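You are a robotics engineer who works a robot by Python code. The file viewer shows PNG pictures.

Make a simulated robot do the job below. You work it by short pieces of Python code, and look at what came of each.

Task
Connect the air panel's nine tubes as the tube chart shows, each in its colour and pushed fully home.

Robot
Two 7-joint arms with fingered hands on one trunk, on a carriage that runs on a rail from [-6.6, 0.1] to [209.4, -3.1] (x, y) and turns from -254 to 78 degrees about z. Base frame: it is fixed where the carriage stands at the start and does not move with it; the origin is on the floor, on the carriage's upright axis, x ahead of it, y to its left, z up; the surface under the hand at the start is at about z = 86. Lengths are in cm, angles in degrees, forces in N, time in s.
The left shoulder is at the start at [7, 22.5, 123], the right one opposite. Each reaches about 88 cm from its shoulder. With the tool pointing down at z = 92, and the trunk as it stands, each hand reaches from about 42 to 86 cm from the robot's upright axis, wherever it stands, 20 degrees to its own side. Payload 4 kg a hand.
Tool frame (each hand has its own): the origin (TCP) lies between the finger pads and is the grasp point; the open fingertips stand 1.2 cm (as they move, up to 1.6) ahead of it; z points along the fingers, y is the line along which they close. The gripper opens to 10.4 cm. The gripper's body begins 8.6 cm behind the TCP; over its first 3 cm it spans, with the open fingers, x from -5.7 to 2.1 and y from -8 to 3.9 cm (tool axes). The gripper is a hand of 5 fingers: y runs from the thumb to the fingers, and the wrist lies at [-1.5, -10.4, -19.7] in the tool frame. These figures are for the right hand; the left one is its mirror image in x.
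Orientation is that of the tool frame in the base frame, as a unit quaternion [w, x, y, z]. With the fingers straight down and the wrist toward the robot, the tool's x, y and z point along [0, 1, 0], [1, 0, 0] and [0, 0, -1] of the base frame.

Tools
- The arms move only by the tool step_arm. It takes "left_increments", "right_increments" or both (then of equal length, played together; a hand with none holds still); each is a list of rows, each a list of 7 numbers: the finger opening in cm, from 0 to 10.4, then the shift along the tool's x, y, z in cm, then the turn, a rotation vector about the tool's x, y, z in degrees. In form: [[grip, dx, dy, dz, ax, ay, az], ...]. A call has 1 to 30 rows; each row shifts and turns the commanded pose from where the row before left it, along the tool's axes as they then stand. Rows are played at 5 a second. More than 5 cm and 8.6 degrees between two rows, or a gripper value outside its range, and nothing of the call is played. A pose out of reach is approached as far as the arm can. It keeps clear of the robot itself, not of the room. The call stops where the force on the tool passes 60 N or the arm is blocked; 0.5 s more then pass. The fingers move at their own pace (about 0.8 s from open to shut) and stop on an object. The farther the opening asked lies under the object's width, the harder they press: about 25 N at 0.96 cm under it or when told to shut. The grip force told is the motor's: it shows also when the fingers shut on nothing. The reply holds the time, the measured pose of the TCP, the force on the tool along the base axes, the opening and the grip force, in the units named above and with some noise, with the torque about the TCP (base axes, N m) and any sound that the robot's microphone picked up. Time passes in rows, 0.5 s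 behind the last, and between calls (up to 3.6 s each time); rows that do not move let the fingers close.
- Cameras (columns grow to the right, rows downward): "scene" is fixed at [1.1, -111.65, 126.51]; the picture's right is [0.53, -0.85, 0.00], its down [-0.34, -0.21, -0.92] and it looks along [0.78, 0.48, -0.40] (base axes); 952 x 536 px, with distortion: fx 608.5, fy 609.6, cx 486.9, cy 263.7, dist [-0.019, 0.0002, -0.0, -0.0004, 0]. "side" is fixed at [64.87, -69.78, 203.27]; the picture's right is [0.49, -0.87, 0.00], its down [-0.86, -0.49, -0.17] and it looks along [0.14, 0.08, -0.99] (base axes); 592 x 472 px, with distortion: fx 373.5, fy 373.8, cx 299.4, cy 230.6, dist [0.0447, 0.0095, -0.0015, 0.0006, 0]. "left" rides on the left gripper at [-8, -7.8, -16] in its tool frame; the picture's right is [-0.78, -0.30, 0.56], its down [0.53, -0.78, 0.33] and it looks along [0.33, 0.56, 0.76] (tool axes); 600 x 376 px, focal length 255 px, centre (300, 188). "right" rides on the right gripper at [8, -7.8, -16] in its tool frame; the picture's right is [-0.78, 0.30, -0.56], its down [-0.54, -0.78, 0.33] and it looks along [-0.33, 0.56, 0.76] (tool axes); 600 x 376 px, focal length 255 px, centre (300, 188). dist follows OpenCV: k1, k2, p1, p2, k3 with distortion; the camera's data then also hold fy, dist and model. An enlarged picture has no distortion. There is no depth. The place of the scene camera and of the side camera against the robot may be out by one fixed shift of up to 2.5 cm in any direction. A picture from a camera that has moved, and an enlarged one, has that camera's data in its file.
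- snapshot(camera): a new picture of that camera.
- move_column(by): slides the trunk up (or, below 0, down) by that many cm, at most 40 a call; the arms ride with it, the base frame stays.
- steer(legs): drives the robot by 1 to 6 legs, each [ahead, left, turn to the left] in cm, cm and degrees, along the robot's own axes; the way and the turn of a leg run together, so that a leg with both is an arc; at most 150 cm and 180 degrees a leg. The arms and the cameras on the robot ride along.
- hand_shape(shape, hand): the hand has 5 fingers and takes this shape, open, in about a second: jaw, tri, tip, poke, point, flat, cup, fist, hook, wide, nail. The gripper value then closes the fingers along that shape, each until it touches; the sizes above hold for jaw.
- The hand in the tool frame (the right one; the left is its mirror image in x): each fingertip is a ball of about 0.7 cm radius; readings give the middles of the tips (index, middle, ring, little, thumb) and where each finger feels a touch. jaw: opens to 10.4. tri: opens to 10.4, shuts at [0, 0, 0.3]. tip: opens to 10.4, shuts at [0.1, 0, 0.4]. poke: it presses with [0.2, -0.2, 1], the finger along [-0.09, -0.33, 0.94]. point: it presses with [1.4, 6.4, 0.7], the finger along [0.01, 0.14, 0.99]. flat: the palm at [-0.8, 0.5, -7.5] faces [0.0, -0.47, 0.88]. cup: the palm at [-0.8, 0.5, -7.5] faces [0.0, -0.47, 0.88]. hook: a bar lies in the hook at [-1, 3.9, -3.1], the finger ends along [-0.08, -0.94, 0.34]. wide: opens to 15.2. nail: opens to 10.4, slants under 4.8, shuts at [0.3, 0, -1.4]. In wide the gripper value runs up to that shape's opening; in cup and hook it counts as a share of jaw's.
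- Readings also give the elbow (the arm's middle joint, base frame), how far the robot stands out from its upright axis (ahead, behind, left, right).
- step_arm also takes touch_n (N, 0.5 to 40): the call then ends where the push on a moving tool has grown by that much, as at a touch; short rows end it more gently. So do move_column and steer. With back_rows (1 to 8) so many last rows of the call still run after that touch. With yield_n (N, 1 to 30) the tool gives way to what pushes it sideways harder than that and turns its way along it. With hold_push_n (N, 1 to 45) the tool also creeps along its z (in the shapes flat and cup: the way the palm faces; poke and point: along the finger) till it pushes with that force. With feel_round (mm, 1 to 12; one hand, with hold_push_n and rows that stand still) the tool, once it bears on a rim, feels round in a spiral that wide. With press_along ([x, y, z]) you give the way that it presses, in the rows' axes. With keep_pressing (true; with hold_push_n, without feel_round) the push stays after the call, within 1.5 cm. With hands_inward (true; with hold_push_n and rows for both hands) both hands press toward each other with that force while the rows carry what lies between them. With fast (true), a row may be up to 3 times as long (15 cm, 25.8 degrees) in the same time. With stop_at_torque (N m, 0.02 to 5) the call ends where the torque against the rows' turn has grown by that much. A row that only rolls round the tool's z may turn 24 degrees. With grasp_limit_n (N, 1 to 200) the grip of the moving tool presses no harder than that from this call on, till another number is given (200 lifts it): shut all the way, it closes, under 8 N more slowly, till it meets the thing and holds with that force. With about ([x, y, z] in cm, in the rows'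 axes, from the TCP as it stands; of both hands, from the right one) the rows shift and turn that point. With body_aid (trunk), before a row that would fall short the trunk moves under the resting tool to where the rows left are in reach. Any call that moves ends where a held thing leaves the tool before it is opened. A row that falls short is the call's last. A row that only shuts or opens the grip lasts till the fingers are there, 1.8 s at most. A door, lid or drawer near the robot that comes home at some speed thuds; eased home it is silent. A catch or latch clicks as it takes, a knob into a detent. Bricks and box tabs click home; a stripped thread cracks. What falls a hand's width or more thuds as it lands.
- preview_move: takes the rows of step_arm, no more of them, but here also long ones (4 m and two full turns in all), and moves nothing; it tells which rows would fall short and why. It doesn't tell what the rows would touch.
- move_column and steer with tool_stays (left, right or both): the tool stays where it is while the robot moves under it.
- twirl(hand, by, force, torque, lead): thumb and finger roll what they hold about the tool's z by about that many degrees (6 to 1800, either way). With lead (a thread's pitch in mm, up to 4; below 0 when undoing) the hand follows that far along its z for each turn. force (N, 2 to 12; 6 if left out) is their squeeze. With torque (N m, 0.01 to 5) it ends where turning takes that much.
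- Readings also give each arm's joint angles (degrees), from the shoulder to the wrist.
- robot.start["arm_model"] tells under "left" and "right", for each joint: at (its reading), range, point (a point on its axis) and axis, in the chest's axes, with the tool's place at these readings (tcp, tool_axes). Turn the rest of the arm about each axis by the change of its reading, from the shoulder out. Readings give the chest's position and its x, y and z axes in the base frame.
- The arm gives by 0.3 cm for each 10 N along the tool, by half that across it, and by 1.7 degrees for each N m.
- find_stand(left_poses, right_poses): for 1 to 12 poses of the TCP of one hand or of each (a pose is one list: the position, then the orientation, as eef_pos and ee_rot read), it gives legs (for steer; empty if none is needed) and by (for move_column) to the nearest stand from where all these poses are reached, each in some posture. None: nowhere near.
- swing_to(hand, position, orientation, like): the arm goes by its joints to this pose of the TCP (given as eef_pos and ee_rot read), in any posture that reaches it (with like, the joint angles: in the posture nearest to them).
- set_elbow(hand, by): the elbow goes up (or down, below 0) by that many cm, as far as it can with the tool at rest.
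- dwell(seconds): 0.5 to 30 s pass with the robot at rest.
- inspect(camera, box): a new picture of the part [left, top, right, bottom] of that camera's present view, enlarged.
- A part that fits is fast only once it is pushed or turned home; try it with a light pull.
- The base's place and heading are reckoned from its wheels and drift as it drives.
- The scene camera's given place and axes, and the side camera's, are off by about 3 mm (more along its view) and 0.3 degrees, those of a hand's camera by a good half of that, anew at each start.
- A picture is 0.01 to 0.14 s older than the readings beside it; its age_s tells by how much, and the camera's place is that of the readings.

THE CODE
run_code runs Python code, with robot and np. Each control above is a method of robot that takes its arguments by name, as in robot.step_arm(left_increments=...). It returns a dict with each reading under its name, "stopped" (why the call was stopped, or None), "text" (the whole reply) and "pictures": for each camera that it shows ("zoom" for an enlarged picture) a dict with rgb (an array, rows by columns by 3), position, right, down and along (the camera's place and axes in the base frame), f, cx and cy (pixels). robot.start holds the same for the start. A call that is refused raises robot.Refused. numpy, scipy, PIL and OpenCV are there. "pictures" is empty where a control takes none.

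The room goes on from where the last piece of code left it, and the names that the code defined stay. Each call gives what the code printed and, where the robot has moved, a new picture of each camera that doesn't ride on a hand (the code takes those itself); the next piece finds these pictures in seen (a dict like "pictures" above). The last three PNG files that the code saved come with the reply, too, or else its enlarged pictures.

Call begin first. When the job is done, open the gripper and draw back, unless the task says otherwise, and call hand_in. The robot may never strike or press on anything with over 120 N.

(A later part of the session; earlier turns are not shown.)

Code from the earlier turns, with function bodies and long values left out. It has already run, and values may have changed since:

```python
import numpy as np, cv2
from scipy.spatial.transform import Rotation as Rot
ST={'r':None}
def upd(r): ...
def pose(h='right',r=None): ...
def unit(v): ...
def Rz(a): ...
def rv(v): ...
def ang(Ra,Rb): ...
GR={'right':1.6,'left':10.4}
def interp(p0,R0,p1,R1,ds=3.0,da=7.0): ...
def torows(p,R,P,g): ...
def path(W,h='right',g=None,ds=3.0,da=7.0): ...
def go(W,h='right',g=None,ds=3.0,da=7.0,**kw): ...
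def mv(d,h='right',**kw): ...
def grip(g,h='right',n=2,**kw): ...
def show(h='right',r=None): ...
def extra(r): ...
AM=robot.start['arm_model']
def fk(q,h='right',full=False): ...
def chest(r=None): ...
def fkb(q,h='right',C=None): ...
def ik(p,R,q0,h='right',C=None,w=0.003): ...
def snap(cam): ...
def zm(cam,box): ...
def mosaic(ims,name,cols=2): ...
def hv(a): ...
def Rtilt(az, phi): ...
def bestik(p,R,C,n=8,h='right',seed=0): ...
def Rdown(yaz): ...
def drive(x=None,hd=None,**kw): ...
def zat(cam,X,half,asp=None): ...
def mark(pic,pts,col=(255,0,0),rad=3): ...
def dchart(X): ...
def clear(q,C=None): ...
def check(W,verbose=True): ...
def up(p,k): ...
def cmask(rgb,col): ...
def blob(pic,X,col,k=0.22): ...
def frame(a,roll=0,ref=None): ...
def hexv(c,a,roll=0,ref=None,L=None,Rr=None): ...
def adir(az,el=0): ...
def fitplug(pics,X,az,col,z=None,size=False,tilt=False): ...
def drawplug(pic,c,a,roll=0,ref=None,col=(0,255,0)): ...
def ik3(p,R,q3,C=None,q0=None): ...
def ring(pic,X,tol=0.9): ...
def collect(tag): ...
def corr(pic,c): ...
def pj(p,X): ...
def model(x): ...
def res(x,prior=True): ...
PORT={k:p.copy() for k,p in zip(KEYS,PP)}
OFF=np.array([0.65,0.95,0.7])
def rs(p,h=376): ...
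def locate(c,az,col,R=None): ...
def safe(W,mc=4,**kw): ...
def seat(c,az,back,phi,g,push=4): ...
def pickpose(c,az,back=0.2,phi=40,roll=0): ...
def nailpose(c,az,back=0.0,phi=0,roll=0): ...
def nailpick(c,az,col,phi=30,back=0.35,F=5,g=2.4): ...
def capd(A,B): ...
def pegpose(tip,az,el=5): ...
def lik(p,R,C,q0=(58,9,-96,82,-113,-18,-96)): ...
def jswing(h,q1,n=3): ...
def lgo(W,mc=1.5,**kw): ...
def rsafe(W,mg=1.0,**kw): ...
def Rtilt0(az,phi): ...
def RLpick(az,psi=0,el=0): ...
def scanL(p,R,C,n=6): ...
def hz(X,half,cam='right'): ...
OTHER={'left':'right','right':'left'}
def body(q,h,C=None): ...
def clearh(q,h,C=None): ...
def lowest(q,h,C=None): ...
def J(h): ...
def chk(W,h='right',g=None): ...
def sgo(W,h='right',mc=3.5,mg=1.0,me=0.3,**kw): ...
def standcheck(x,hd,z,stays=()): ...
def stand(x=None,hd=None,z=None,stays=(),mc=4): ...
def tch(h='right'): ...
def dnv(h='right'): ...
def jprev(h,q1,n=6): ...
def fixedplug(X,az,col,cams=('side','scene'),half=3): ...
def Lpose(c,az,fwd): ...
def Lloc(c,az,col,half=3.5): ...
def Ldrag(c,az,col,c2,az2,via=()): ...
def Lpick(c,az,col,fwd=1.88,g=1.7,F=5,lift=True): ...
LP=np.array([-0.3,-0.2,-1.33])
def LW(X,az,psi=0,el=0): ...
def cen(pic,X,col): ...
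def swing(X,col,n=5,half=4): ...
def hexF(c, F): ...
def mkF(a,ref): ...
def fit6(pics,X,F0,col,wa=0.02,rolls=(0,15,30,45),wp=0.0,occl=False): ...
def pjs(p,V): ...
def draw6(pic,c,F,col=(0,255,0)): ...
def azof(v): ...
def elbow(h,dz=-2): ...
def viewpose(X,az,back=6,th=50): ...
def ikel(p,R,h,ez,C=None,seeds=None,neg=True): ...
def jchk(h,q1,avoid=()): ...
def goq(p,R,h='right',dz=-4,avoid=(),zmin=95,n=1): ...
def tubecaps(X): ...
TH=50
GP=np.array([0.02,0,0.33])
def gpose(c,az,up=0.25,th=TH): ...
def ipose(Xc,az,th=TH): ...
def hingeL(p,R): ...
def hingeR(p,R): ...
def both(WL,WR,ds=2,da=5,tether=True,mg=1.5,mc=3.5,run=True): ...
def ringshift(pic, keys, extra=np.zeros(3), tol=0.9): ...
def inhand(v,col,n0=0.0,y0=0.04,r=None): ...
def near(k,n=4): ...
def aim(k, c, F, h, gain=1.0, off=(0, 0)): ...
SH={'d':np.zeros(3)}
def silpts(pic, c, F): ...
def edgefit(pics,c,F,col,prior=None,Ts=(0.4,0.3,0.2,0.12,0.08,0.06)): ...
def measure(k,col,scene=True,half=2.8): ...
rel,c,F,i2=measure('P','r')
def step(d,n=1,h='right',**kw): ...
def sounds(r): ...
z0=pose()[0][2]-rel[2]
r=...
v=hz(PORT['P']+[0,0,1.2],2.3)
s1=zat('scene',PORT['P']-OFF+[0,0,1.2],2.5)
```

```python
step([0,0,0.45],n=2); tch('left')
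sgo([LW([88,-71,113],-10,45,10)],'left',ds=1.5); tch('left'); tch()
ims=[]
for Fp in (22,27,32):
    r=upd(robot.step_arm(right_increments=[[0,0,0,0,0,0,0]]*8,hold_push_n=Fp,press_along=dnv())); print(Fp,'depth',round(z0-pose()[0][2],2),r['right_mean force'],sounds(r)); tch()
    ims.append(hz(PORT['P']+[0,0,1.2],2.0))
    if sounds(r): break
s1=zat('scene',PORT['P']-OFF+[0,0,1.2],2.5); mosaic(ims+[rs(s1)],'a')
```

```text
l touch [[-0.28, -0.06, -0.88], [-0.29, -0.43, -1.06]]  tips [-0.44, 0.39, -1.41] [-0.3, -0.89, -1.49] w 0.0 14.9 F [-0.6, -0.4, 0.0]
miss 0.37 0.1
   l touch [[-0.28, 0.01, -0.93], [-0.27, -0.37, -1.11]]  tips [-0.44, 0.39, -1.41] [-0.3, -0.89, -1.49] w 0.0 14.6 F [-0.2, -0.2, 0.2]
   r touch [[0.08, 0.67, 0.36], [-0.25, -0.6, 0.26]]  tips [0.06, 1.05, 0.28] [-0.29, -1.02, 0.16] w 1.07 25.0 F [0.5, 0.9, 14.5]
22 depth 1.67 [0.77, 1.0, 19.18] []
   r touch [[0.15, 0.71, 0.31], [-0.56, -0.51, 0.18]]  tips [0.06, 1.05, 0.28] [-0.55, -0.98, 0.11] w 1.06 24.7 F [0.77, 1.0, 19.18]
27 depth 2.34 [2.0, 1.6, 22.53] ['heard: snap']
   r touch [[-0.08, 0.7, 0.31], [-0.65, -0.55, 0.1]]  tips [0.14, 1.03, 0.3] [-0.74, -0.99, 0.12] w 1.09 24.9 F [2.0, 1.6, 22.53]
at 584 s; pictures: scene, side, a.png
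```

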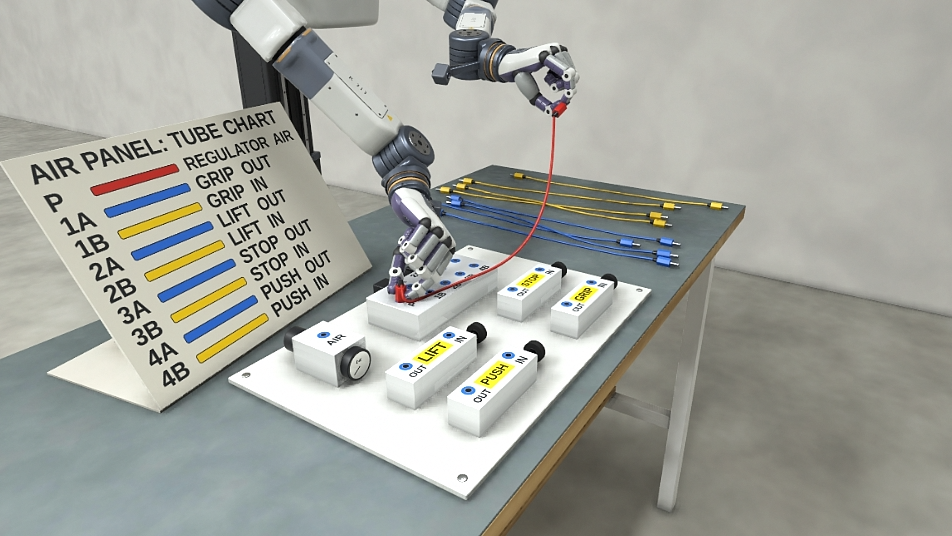

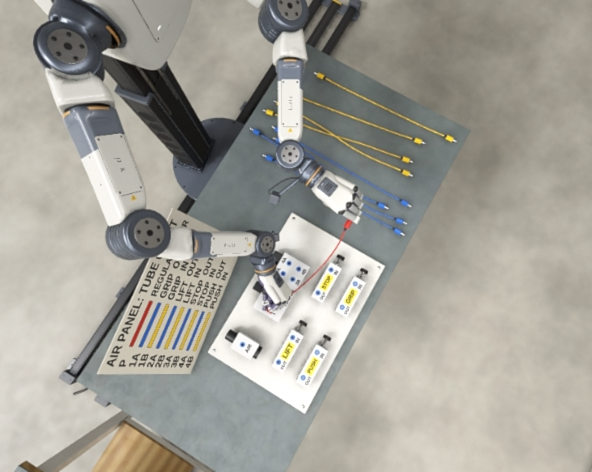

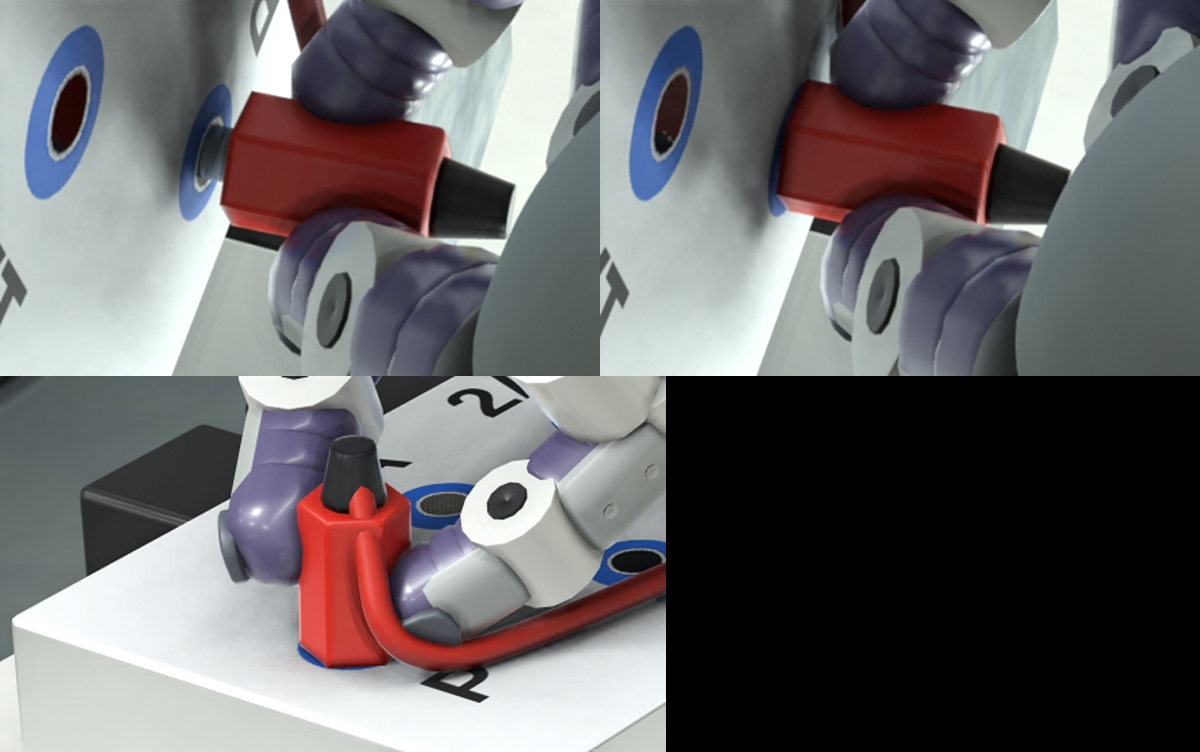

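```python
def unload():
    for i in range(6):
        r=upd(robot.dwell(seconds=0.5)); Fv=np.array(r['right_mean force'])
        if abs(Fv[2])<1.5: break
        step([0,0,float(np.clip(Fv[2]*0.035,-0.3,0.6))],n=2)
    return Fv
print(unload()); r=step([0,0,0.3],n=3,touch_n=3); r=upd(robot.dwell(seconds=0.5)); print('pull',r['right_mean force'],sounds(r)); print(unload())
grip(2.2,n=3); p,R=pose(); sgo([(p-R[:,2]*3.5+[0,0,0.5],R)],ds=0.8); upd(robot.dwell(seconds=1))
v=hz(PORT['P']+[0,0,1.8],2.6); s1=zat('scene',PORT['P']-OFF+[0,0,2],3.5); mosaic([v,rs(s1)],'a'); tch('left')
```

```text
[ 1.83 -2.79  0.96]
STOPPED: stopped in row 3 (right hand): the force on the tool changed by as much as was asked; the commanded pose now lies on the row's line, as far along as the tool got
pull [1.33, -1.83, -1.34] []
[ 2.39 -1.06 -0.53]
   l touch [[-0.3, -0.02, -0.85], [-0.34, -0.47, -1.09]]  tips [-0.44, 0.39, -1.41] [-0.3, -0.89, -1.49] w 0.0 15.1 F [-0.01, 0.06, -0.43]
at 598 s; pictures: scene, side, a.png
```

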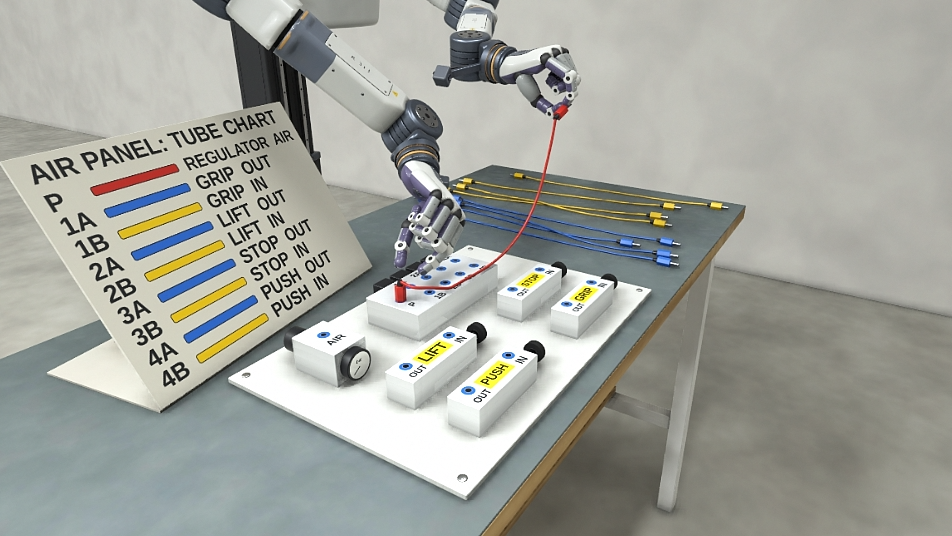

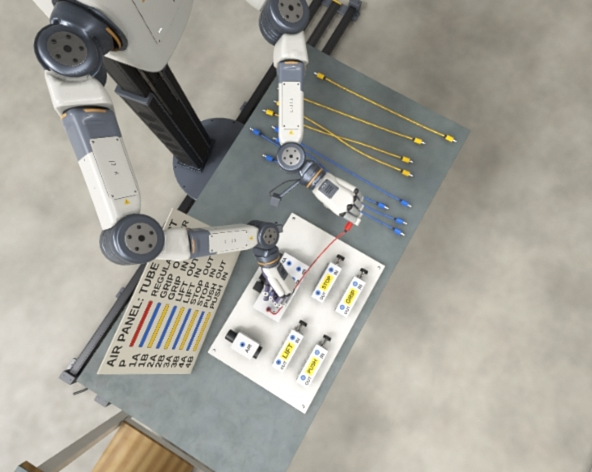

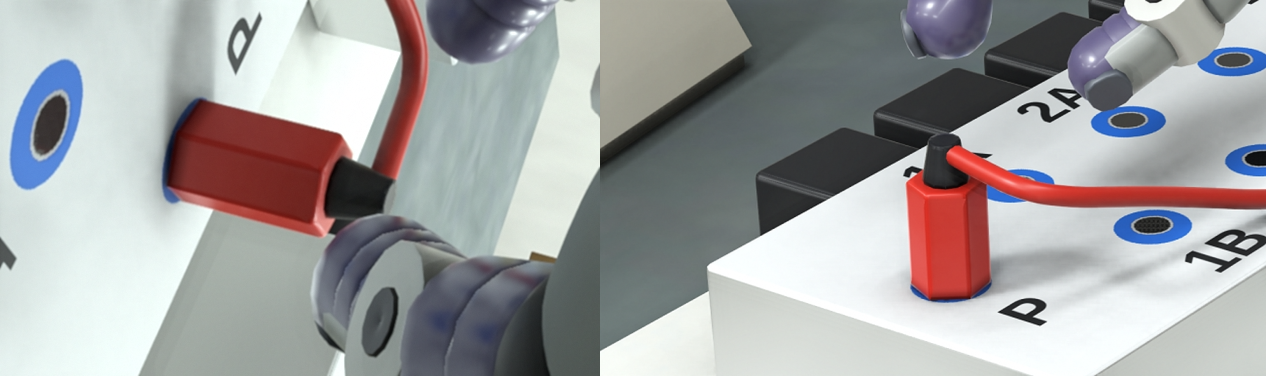

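```python
upd(robot.dwell(seconds=0.5)); show('left'); show('right'); tch('left')
pL,RL=pose('left'); XL=pL+RL@LP
a=snap('scene'); b=snap('side'); 
mosaic([a,b],'a',cols=2)
v=hz(XL,3.5,'left'); s=zat('scene',XL-OFF,4); t=zat('side',XL-OFF,6)
mosaic([v,rs(s),rs(t),snap('right')],'b')
print(XL, RL)
```

```text
left p [ 87.99 -72.61 111.81] z [-0.   -0.72 -0.7 ] y [-0.25 -0.68  0.69] F [0.41, 0.17, -0.06] w 0.0 14.7 q [63.3, -17.9, -91.9, 49.5, -22.6, -51.3, 88.0] el [118.29, -34.63, 125.75] base [102.63, -1.4, -80.2] 139.89
right p [ 59.8  -63.35  95.08] z [-0.76  0.01 -0.66] y [ 0.   -1.   -0.01] F [-0.14, -0.01, -0.01] w 2.17 0.0 q [66.7, 55.1, -112.4, 83.9, 13.4, -69.9, 64.8] el [58.03, -35.41, 130.82] base [102.63, -1.4, -80.2] 139.89
   l touch [[-0.37, 0.05, -0.89], [-0.25, -0.41, -1.08]]  tips [-0.44, 0.39, -1.41] [-0.3, -0.89, -1.49] w 0.0 14.7 F [0.41, 0.17, -0.06]
[ 87.75 -71.47 112.55] [[ 0.97 -0.25 -0.  ]
 [-0.17 -0.68 -0.72]
 [ 0.18  0.69 -0.7 ]]
at 598 s; pictures: scene, side, a.png, b.png
```

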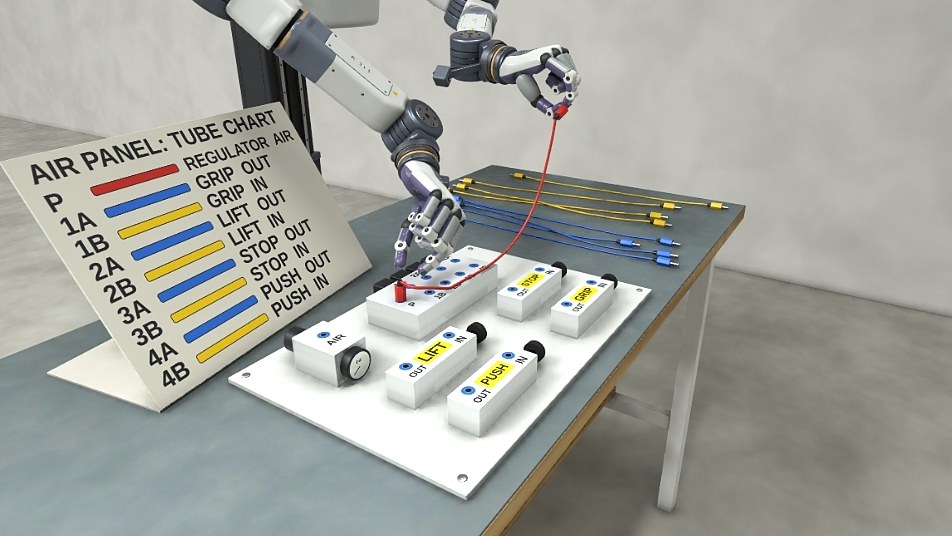

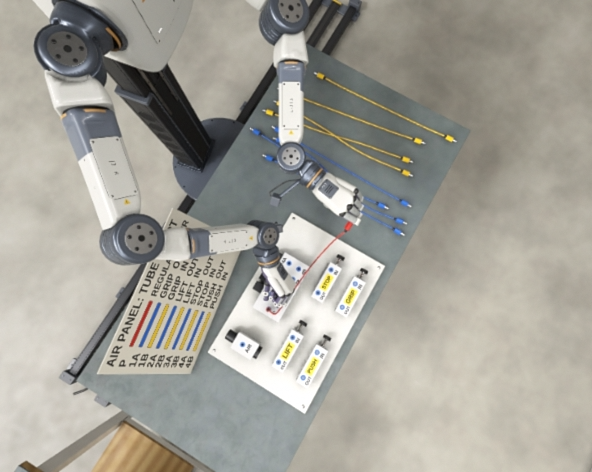

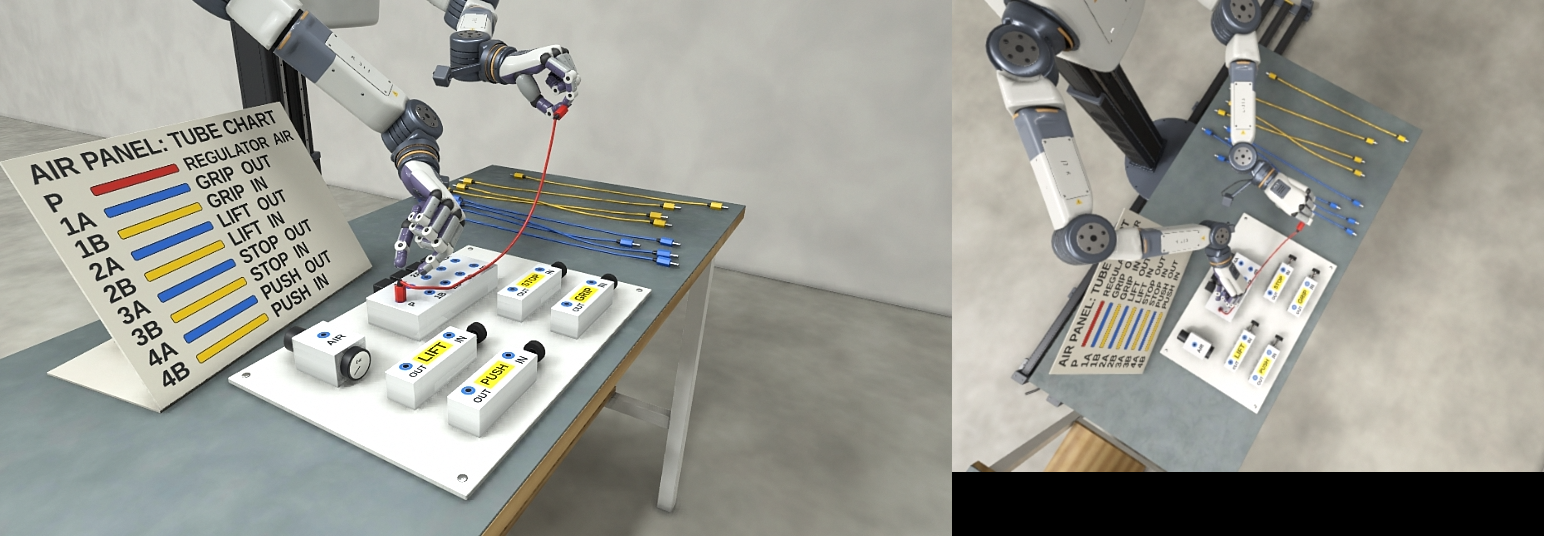

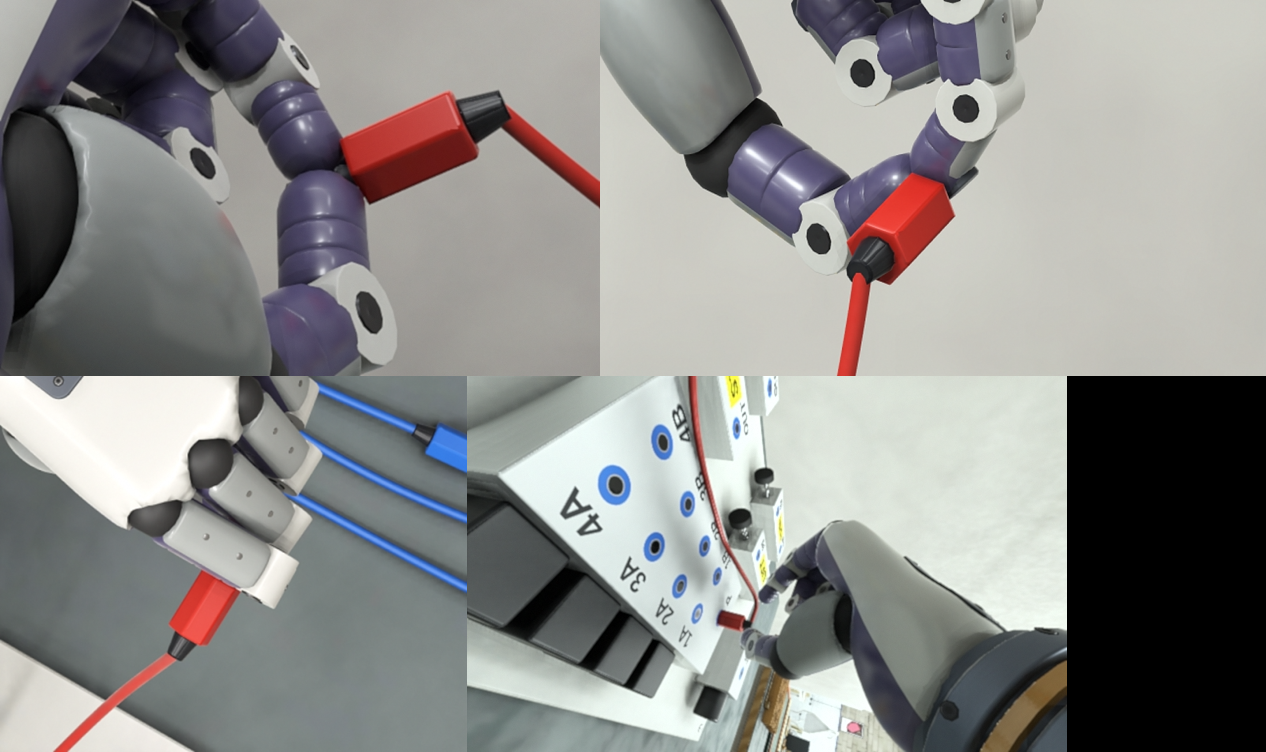

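```python
def fixed(cam,X,half):
    s=zat(cam,np.array(X)-OFF,half); q=dict(s); q['position']=s['position']+(SH.get('s',OFF) if cam=='scene' else OFF); return q
def rgrasp(c,a,e,up=0.25,th=TH):
    a=unit(a); e=unit(e-(e@a)*a); s_,c_=np.sin(np.radians(th)),np.cos(np.radians(th))
    z=s_*e+c_*a; x=-c_*e+s_*a; R=np.stack([x,np.cross(z,x),z],1); return c-a*up-R@GP,R
pL,RL=pose('left'); c0=pL+RL@(LP+[-1.88,0,0.2]); F0=mkF(RL[:,0],RL[:,1])
v=hz(c0,2.8,'left'); s=fixed('scene',c0,2.8)
c,F,e,o=fit6([v],c0,F0,'r',wa=0.005); print(RL.T@(c-pL),RL.T@F,e,o)
c2,F2,e,o=fit6([v,s],c0,F0,'r',wa=0.005); print(RL.T@(c2-pL),RL.T@F2,e,o)
mosaic([draw6(v,c,F),rs(draw6(s,c,F)),draw6(v,c2,F2),rs(draw6(s,c2,F2))],'a')
BL=body(J('left'),'left')
for k in range(6):
    e=F2@[np.cos(k*np.pi/3),np.sin(k*np.pi/3),0]; p,R=rgrasp(c2,F2[:,2],e)
    q=ikel(p,R,'right',134)
    print(k,'e',e,'in L',RL.T@e, None if q is None else (np.round(q),round(capd(body(q,'right'),BL)[0],1),round(clearh(q,'right'),1),round(lowest(q,'right'),1)))
```

```text
[-2.08 -0.12 -0.37] [[ 0.07  0.15  0.99]
 [ 0.48 -0.87  0.09]
 [ 0.87  0.47 -0.13]] 0.009102605648691338 [(1, np.float64(0.0025)), (1, np.float64(0.0025)), (1, np.float64(0.0025)), (1, np.float64(0.0025))]
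[-2.14 -0.12 -0.93] [[ 0.29 -0.01  0.96]
 [ 0.5  -0.85 -0.16]
 [ 0.81  0.53 -0.24]] 0.16956543411167063 [(58, np.float64(0.2152)), (58, np.float64(0.2152)), (58, np.float64(0.2152)), (58, np.float64(0.2152))]
0 e [ 0.16 -0.97 -0.17] in L [0.29 0.5  0.81] None
1 e [ 0.25 -0.32 -0.91] in L [ 0.14 -0.48  0.86] (array([ 44.,  59., -60.,  80., 159., -16., -41.]), np.float64(3.6), np.float64(7.7), np.float64(111.1))
2 e [ 0.1   0.66 -0.75] in L [-0.15 -0.99  0.05] (array([  80.,   31., -106.,   21.,  152.,  -81.,    8.]), np.float64(5.2), np.float64(18.0), np.float64(113.2))
3 e [-0.16  0.97  0.17] in L [-0.29 -0.5  -0.81] None
4 e [-0.25  0.32  0.91] in L [-0.14  0.48 -0.86] None
5 e [-0.1  -0.66  0.75] in L [ 0.15  0.99 -0.05] None
at 598 s; pictures: a.png
```

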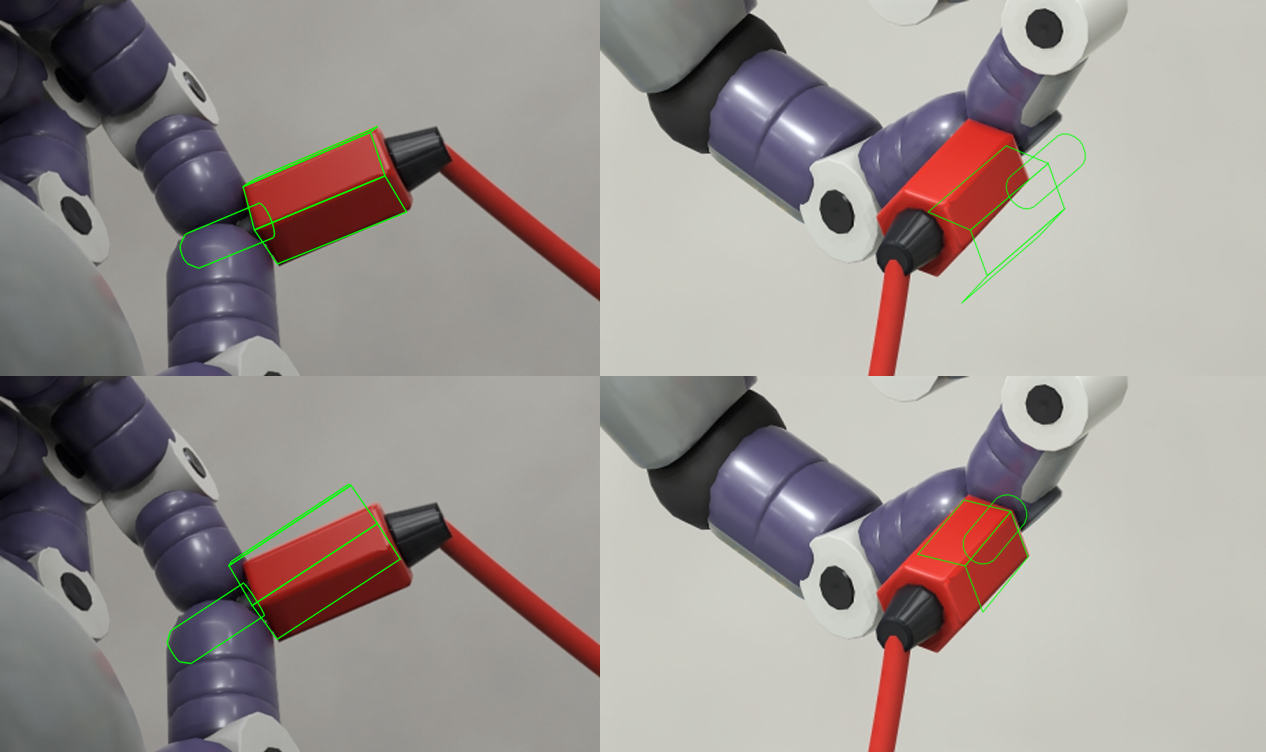

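```python
import time
print(AM['right']['range'], AM['left']['range'])
CL=np.array([-2.1,-0.15,-0.7]); 
def handposes(X,az,psi,el,roll=0):
    R=RLpick(az,psi,el); pL=np.array(X,float)-R@CL; a=R[:,0]; e=Rot.from_rotvec(a*roll,degrees=True).apply(-R[:,1])
    return (pL,R),rgrasp(np.array(X,float),a,e)
def family(p,R,h,C=None,ezs=None,seed=None):
    out=[]; rg=np.array(AM[h]['range']); cz=(C or chest())[0][2]
    for ez in (ezs or [cz-4,cz-12,cz-20,cz-28]):
        q=ikel(p,R,h,ez,C,seeds=seed)
        if q is not None: out.append(q)
    return out
def marg(q,h): rg=np.array(AM[h]['range']); return float(np.min(np.minimum(q-rg[:,0],rg[:,1]-q)))
t0=time.time()
for X in ([88,-62,108],[90,-52,110]):
  for az in (-30,0,30):
    for psi in (45,70,90):
      for el in (0,-30):
        (pl,Rl),(pr,Rr)=handposes(X,az,psi,el)
        fl=family(pl,Rl,'left',ezs=[126,112],seed=[J('left')]); fr=family(pr,Rr,'right',ezs=[134,122,112],seed=[[50,55,-80,90,10,-60,70]])
        f=lambda q,h:(np.round(q).astype(int).tolist(),round(clearh(q,h)))
        if fl and fr: print(X,az,psi,el,'L',[f(q,'left')[0] for q in fl][-1:],'R',[f(q,'right') for q in fr][::2],'gap',round(capd(body(fl[0],'left'),body(fr[0],'right'))[0],1))
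print(time.time()-t0)
```

```text
[[-66.0, 170.0], [-23.0, 147.0], [-147.0, 147.0], [2.0, 144.0], [-164.0, 164.0], [-115.0, 115.0], [-172.0, 172.0]] [[-66.0, 170.0], [-23.0, 147.0], [-147.0, 147.0], [2.0, 144.0], [-164.0, 164.0], [-115.0, 115.0], [-172.0, 172.0]]
[88, -62, 108] -30 45 0 L [[33, -4, -59, 76, -25, -24, 51]] R [([70, 63, -87, 94, 93, -47, 92], 15), ([24, 23, 3, 94, 47, -98, 73], -2)] gap 5.1
[88, -62, 108] -30 45 -30 L [[33, -2, -58, 72, -24, -15, 81]] R [([75, 48, -84, 85, 81, -83, 103], 17), ([45, 33, -31, 85, 48, -110, 91], 3)] gap 5.1
[88, -62, 108] -30 70 0 L [[33, -4, -67, 61, -116, -33, 144]] R [([68, 66, -89, 109, 48, -43, 120], 14), ([14, 31, -7, 109, 35, -78, 77], -2)] gap 5.1
[88, -62, 108] -30 70 -30 L [[33, -6, -70, 58, -103, -40, 163]] R [([75, 50, -87, 101, 58, -81, 107], 16), ([31, 21, -16, 101, 13, -110, 68], -1)] gap 5.1
[88, -62, 108] -30 90 0 L [[41, -16, -86, 27, -119, -70, 167]] R [([70, 65, -99, 117, 12, -51, 140], 12), ([7, 34, -13, 117, 15, -64, 81], -2)] gap 5.1
[88, -62, 108] 0 45 0 L [[28, -17, -62, 70, -58, -56, 76]] R [([75, 53, -91, 74, 115, -62, 47], 16), ([37, 18, 5, 74, 45, -110, 38], 2)] gap 5.1
[88, -62, 108] 0 45 -30 L [[31, -10, -68, 71, -55, -54, 112]] R [([76, 44, -85, 79, 82, -84, 71], 17), ([47, 29, -30, 79, 45, -110, 58], 5)] gap 5.1
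[88, -62, 108] 0 70 0 L [[28, -18, -67, 53, -97, -60, 112]] R [([69, 64, -88, 94, 94, -38, 53], 15), ([23, 24, 3, 94, 50, -89, 35], -2)] gap 5.1
[90, -52, 110] -30 45 0 L [[34, 9, -74, 101, -30, -42, 65]] R [([58, 73, -76, 118, 78, -49, 110], 14), ([10, 33, -1, 118, 55, -95, 90], -1)] gap 5.1
[90, -52, 110] -30 45 -30 L [[33, 12, -73, 98, -32, -33, 98]] R [([73, 56, -81, 109, 79, -87, 120], 16), ([41, 44, -38, 109, 62, -110, 111], 3)] gap 5.1
[90, -52, 110] -30 70 0 L [[34, 10, -84, 88, -87, -45, 118]] R [([59, 73, -83, 131, 36, -53, 132], 12), ([2, 35, -6, 131, 32, -83, 88], 2)] gap 5.1
[90, -52, 110] -30 70 -30 L [[35, 7, -88, 85, -80, -55, 143]] R [([73, 55, -86, 122, 56, -90, 121], 16), ([38, 43, -42, 122, 39, -110, 103], 2)] gap 5.1
[90, -52, 110] -30 90 0 L [[35, 3, -89, 69, -112, -66, 144]] R [([67, 69, -101, 136, 4, -66, 146], 10), ([-5, 36, -13, 136, 8, -72, 89], 4)] gap 5.1
[90, -52, 110] -30 90 -30 L [[35, -3, -95, 65, -92, -79, 158]] R [([75, 54, -94, 130, 35, -94, 122], 16), ([24, 35, -34, 130, 9, -110, 82], -2)] gap 5.1
[90, -52, 110] 0 45 0 L [[34, -4, -83, 94, -46, -81, 78]] R [([68, 65, -83, 102, 103, -58, 64], 15), ([22, 26, 0, 102, 60, -110, 57], -3)] gap 5.1
[90, -52, 110] 0 45 -30 L [[35, 1, -86, 94, -47, -76, 113]] R [([74, 53, -82, 104, 80, -87, 88], 16), ([44, 41, -40, 104, 61, -110, 80], 4)] gap 5.1
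[90, -52, 110] 0 70 0 L [[35, -4, -93, 80, -73, -82, 99]] R [([57, 73, -76, 117, 75, -40, 74], 13), ([8, 33, 0, 117, 56, -86, 51], -1)] gap 5.1
[90, -52, 110] 0 70 -30 L [[34, -8, -94, 74, -70, -90, 130]] R [([71, 59, -83, 121, 58, -78, 88], 15), ([25, 31, -19, 121, 32, -110, 56], -3)] gap 5.1
[90, -52, 110] 0 90 0 L [[33, -9, -96, 61, -93, -90, 115]] R [([47, 78, -74, 126, 32, -28, 98], 10), ([-4, 35, 2, 126, 49, -64, 44], 1)] gap 5.1
[90, -52, 110] 30 45 -30 L [[34, -18, -88, 74, -50, -106, 119]] R [([75, 49, -83, 100, 81, -88, 58], 16), ([47, 38, -43, 101, 61, -110, 50], 5)] gap 5.1
16.848303079605103
at 598 s; pictures: none, as the robot has not moved
```

```python
print(ST['r']['right_fingertips'])
XH=np.array([88,-65,113.]); (pl,Rl),(pr,Rr)=handposes(XH,-10,55,-15)
p,R=pose()
W=[(p+[2,3,6],R),(np.array([66,-58,116.]),R),(pr-Rr[:,2]*9+[0,0,2],Rr)]
print(chk(W[:2])); print(both([None,None,(pl,Rl)],W,run=False))
sgo(W[:2],g=2.6)
print(chk([(pl,Rl)],'left')); sgo([(pl,Rl)],'left',ds=1.5,da=4)
print(chk(W[2:])); show(); show('left')
```

```text
[[-0.01, 1.79, 0.37], [-0.87, -0.42, -4.72], [-2.49, -0.65, -5.47], [-3.57, -0.85, -6.2], [0.0, -2.01, 0.38]]
{'chart': 9.3, 'err': 0.0, 'gap': -1.8, 'low': 100.6, 'jm': 18.5, 'q': [87, 68, -104, 119, 26, -97, 49], 'pv': 'every row is in reach'}
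{'chart': 9.3, 'err': 0.0, 'gap': -1.8, 'low': 100.1, 'span': 28.8}
NOT SAFE right {'chart': 9.3, 'err': 0.0, 'gap': -1.8, 'low': 100.6, 'jm': 18.5, 'q': [87, 68, -104, 119, 26, -97, 49], 'pv': 'every row is in reach'}
Traceback (most recent call last):
  File "code90", line 6, in <module>
    sgo(W[:2],g=2.6)
    ~~~^^^^^^^^^^^^^
RuntimeError: unsafe path
at 598 s; pictures: scene, side
```

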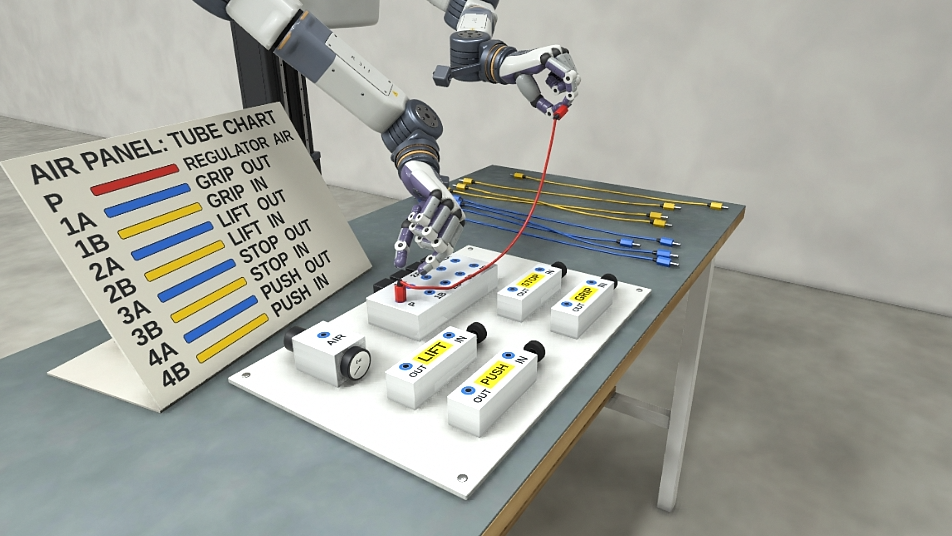

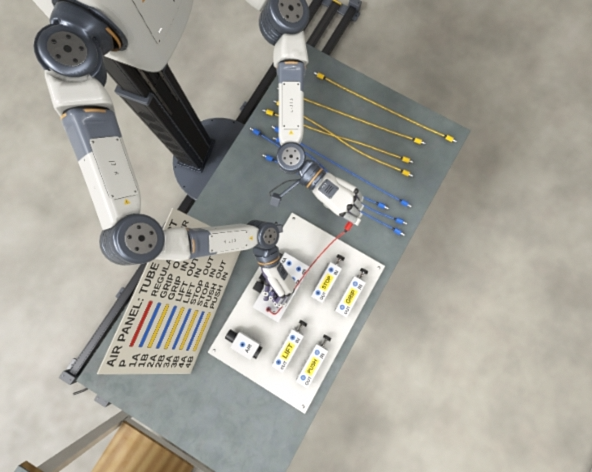

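```python
p,R=pose()
W=[(p+[1,1,5],R),(np.array([62,-61,108.]),Rtilt(180,20)),(np.array([68,-62,116.]),Rtilt0(0,5)),(pr-Rr[:,2]*9+[0,0,1],Rr)]
print(Rtilt(180,20),Rtilt0(0,5))
print(both([None,None,(pl,Rl),None],W,run=False)); print(chk(W))
```

```text
[[ 0.94 -0.   -0.34]
 [-0.   -1.    0.  ]
 [-0.34 -0.   -0.94]] [[ 1.    0.    0.09]
 [ 0.   -1.    0.  ]
 [ 0.09  0.   -1.  ]]
{'chart': 9.5, 'err': 0.0, 'gap': -1.5, 'low': 100.3, 'span': 28.8}
{'chart': 9.7, 'err': 0.0, 'gap': -1.3, 'low': 101.1, 'jm': 35.1, 'q': [92, 54, -90, 75, 98, -75, 64], 'pv': 'every row is in reach'}
at 598 s; pictures: scene, side
```

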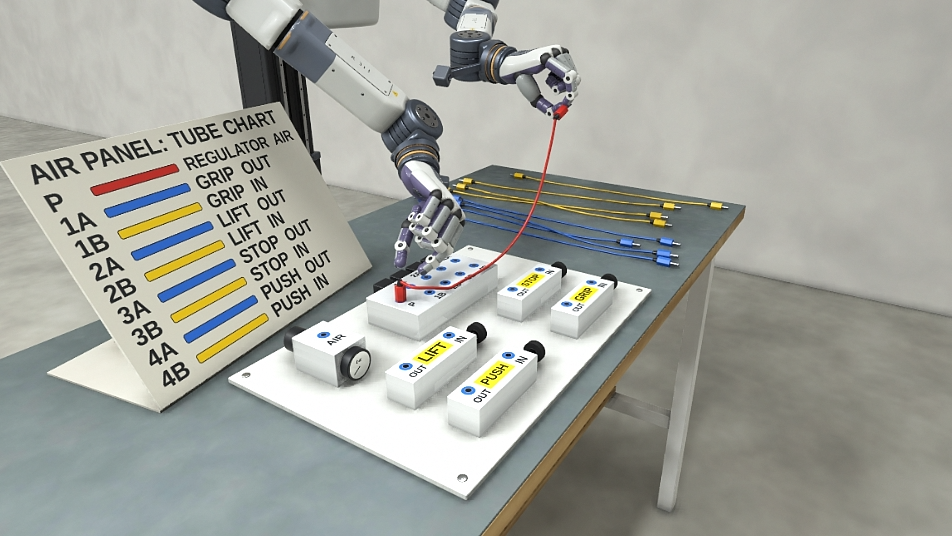

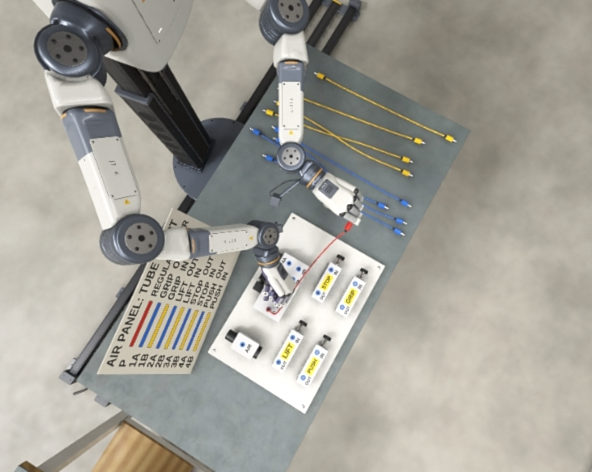

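```python
def trace(WL,WR,ds=3,da=7):
    S_={h:pose(h) for h in OTHER}; Q={h:J(h) for h in OTHER}
    for k,(wl,wr) in enumerate(zip(WL,WR)):
        T={'left':wl or S_['left'],'right':wr or S_['right']}; n=max(len(interp(*S_[h],*T[h],ds,da)) for h in OTHER); g=(99,None); ch=99; em=0; s6=99; jm=99
        for i in range(1,n+1):
            for h in OTHER:
                (p0,R0),(p1,R1)=S_[h],T[h]; w=Rot.from_matrix(R0.T@R1).as_rotvec(degrees=True)
                Q[h],e=ik(p0+(p1-p0)*i/n,R0@rv(w*i/n),Q[h],h); em=max(em,e); ch=min(ch,clearh(Q[h],h)); jm=min(jm,marg(Q[h],h))
            s6=min(s6,abs(Q['right'][5])); d=capd(body(Q['left'],'left'),body(Q['right'],'right')); g=min(g,(d[0],d[1],i))
        print(k,'gap',round(g[0],1),g[1:],n,'chart',round(ch,1),'err',round(em,2),'|q6|',round(s6),'jm',round(jm),'L',np.round(Q['left']).astype(int).tolist(),'R',np.round(Q['right']).astype(int).tolist()); S_=T
W=[(p+[-1,0,4],R),(np.array([60,-63,104.]),Rtilt(180,15)),(np.array([68,-66,114.]),Rtilt0(0,25)),(pr-Rr[:,2]*9+[0,0,1],Rr)]
trace([None,None,(pl,Rl),None],W)
```

```text
0 gap 1.1 ((4, 1), 2) 2 chart 9.7 err 0.0 |q6| 71 jm 5 L [63, -18, -92, 49, -23, -51, 88] R [71, 60, -112, 90, 15, -72, 60]
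1 gap 2.0 ((4, 4), 3) 5 chart 10.9 err 0.0 |q6| 45 jm 5 L [63, -18, -92, 49, -23, -51, 88] R [78, 77, -105, 96, 41, -45, 51]
2 gap 5.8 ((4, 4), 1) 6 chart 14.7 err 0.0 |q6| 34 jm 8 L [54, -6, -90, 71, -42, -61, 115] R [82, 80, -95, 89, 102, -34, 20]
3 gap 12.7 ((3, 3), 6) 6 chart 19.3 err 0.0 |q6| 41 jm 17 L [54, -6, -90, 71, -42, -61, 115] R [96, 53, -96, 75, 101, -73, 63]
at 598 s; pictures: none, as the robot has not moved
```

```python
XH=np.array([89,-65,113.]); (pl,Rl),(pr,Rr)=handposes(XH,-10,55,-15)
W=[None,(p+[-0.5,0,4],R),(np.array([60,-63,104.]),Rtilt(180,15)),(np.array([68,-66,114.]),Rtilt0(0,25)),(pr-Rr[:,2]*8+[0,0,0.5],Rr)]
WL=[(pl+[2,0,0],Rl),None,None,(pl,Rl),None]
trace(WL,W)
o=both(WL,W,run=False); print(o)
if o['gap']>1.4:
    GR['right']=2.6; both(WL,W,mg=1.4); show(); show('left')
    v=hz(XH,3,'right'); l=hz(XH,2.8,'left'); s=fixed('scene',XH,6)
    mosaic([v,l,rs(s),snap('right')],'a')
```

```text
0 gap 4.0 ((4, 1), 1) 4 chart 9.0 err 0.0 |q6| 70 jm 10 L [54, -1, -89, 76, -42, -60, 115] R [67, 55, -112, 84, 14, -70, 65]
1 gap 9.0 ((4, 1), 2) 2 chart 9.7 err 0.0 |q6| 71 jm 22 L [54, -1, -89, 76, -42, -60, 115] R [71, 59, -112, 90, 15, -72, 61]
2 gap 10.1 ((4, 1), 1) 5 chart 11.0 err 0.0 |q6| 45 jm 22 L [54, -1, -89, 76, -42, -60, 115] R [78, 77, -105, 96, 41, -45, 51]
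3 gap 13.1 ((4, 4), 1) 6 chart 14.7 err 0.0 |q6| 34 jm 19 L [53, -4, -90, 73, -42, -61, 115] R [82, 80, -95, 89, 102, -34, 20]
4 gap 11.6 ((3, 3), 6) 6 chart 19.2 err 0.0 |q6| 41 jm 19 L [53, -4, -90, 73, -42, -61, 115] R [95, 53, -96, 77, 100, -71, 66]
{'chart': 9.0, 'err': 0.0, 'gap': 3.4, 'low': 98.6, 'span': 34.1}
right p [ 84.22 -67.94 119.96] z [ 0.52  0.35 -0.78] y [-0.29 -0.78 -0.55] F [-0.2, -0.2, 0.4] w 2.43 0.0 q [92.7, 53.0, -93.9, 77.3, 98.0, -71.5, 65.6] el [59.5, -38.21, 141.12] base [102.63, -1.41, -80.2] 140.45
left p [ 91.08 -65.73 112.29] z [-0.29 -0.78 -0.55] y [ 0.11 -0.6   0.79] F [0.2, -0.3, -0.3] w 0.0 15.2 q [53.1, -3.8, -90.2, 73.2, -43.0, -61.1, 115.2] el [125.99, -32.03, 119.89] base [102.63, -1.41, -80.2] 140.45
at 607 s; pictures: scene, side, a.png
```

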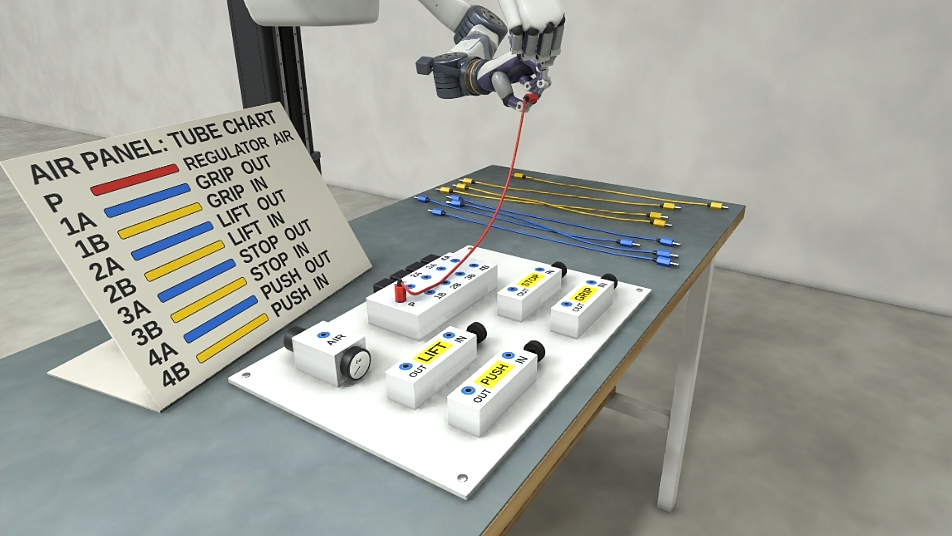

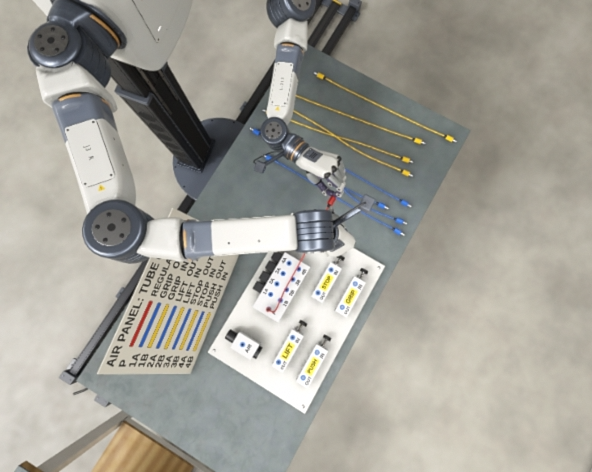

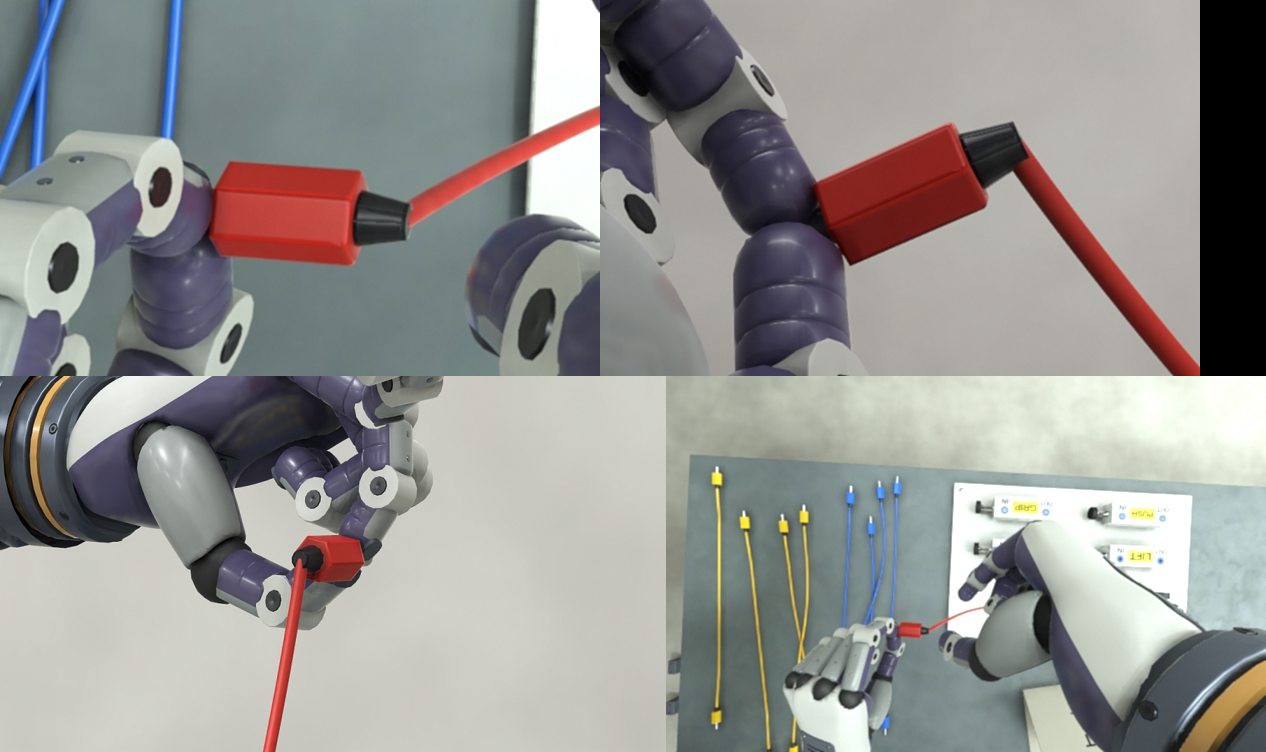

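```python
pL,RL=pose('left'); c0=pL+RL@CL; F0=mkF(RL[:,0],-RL[:,1])
for pics in ([v],[l],[v,l]):
    c,F,e,o=fit6(pics,c0,F0,'r',wa=0.005,rolls=(0,-15,15)); print(c,RL.T@(c-pL),'a',RL.T@F[:,2],'e',RL.T@F[:,0],round(e,3))
    if len(pics)==1 and pics[0] is v: cv_,Fv_=c,F
mosaic([draw6(v,c,F),draw6(l,c,F),draw6(v,cv_,Fv_),draw6(l,cv_,Fv_)],'a')
print(ST['r']['left_fingertips'],ST['r']['left_touch'])
```

```text
[ 89.32 -64.53 113.24] [-2.12 -0.15 -0.95] a [ 0.98 -0.   -0.2 ] e [-0.01 -1.   -0.04] 0.015
[ 88.97 -65.02 113.06] [-2.33 -0.04 -0.37] a [ 0.98  0.06 -0.18] e [ 0.05 -1.   -0.06] 0.008
[ 89.2  -64.54 113.23] [-2.23 -0.17 -0.91] a [ 0.97  0.09 -0.23] e [ 0.12 -0.98  0.14] 0.158
[[-0.44, 0.39, -1.41], [0.86, -0.3, -5.74], [2.53, -0.47, -6.62], [3.74, -0.62, -6.97], [-0.3, -0.89, -1.49]] [[-0.16, 0.04, -0.9], None, None, None, [-0.27, -0.46, -1.08]]
at 607 s; pictures: a.png
```

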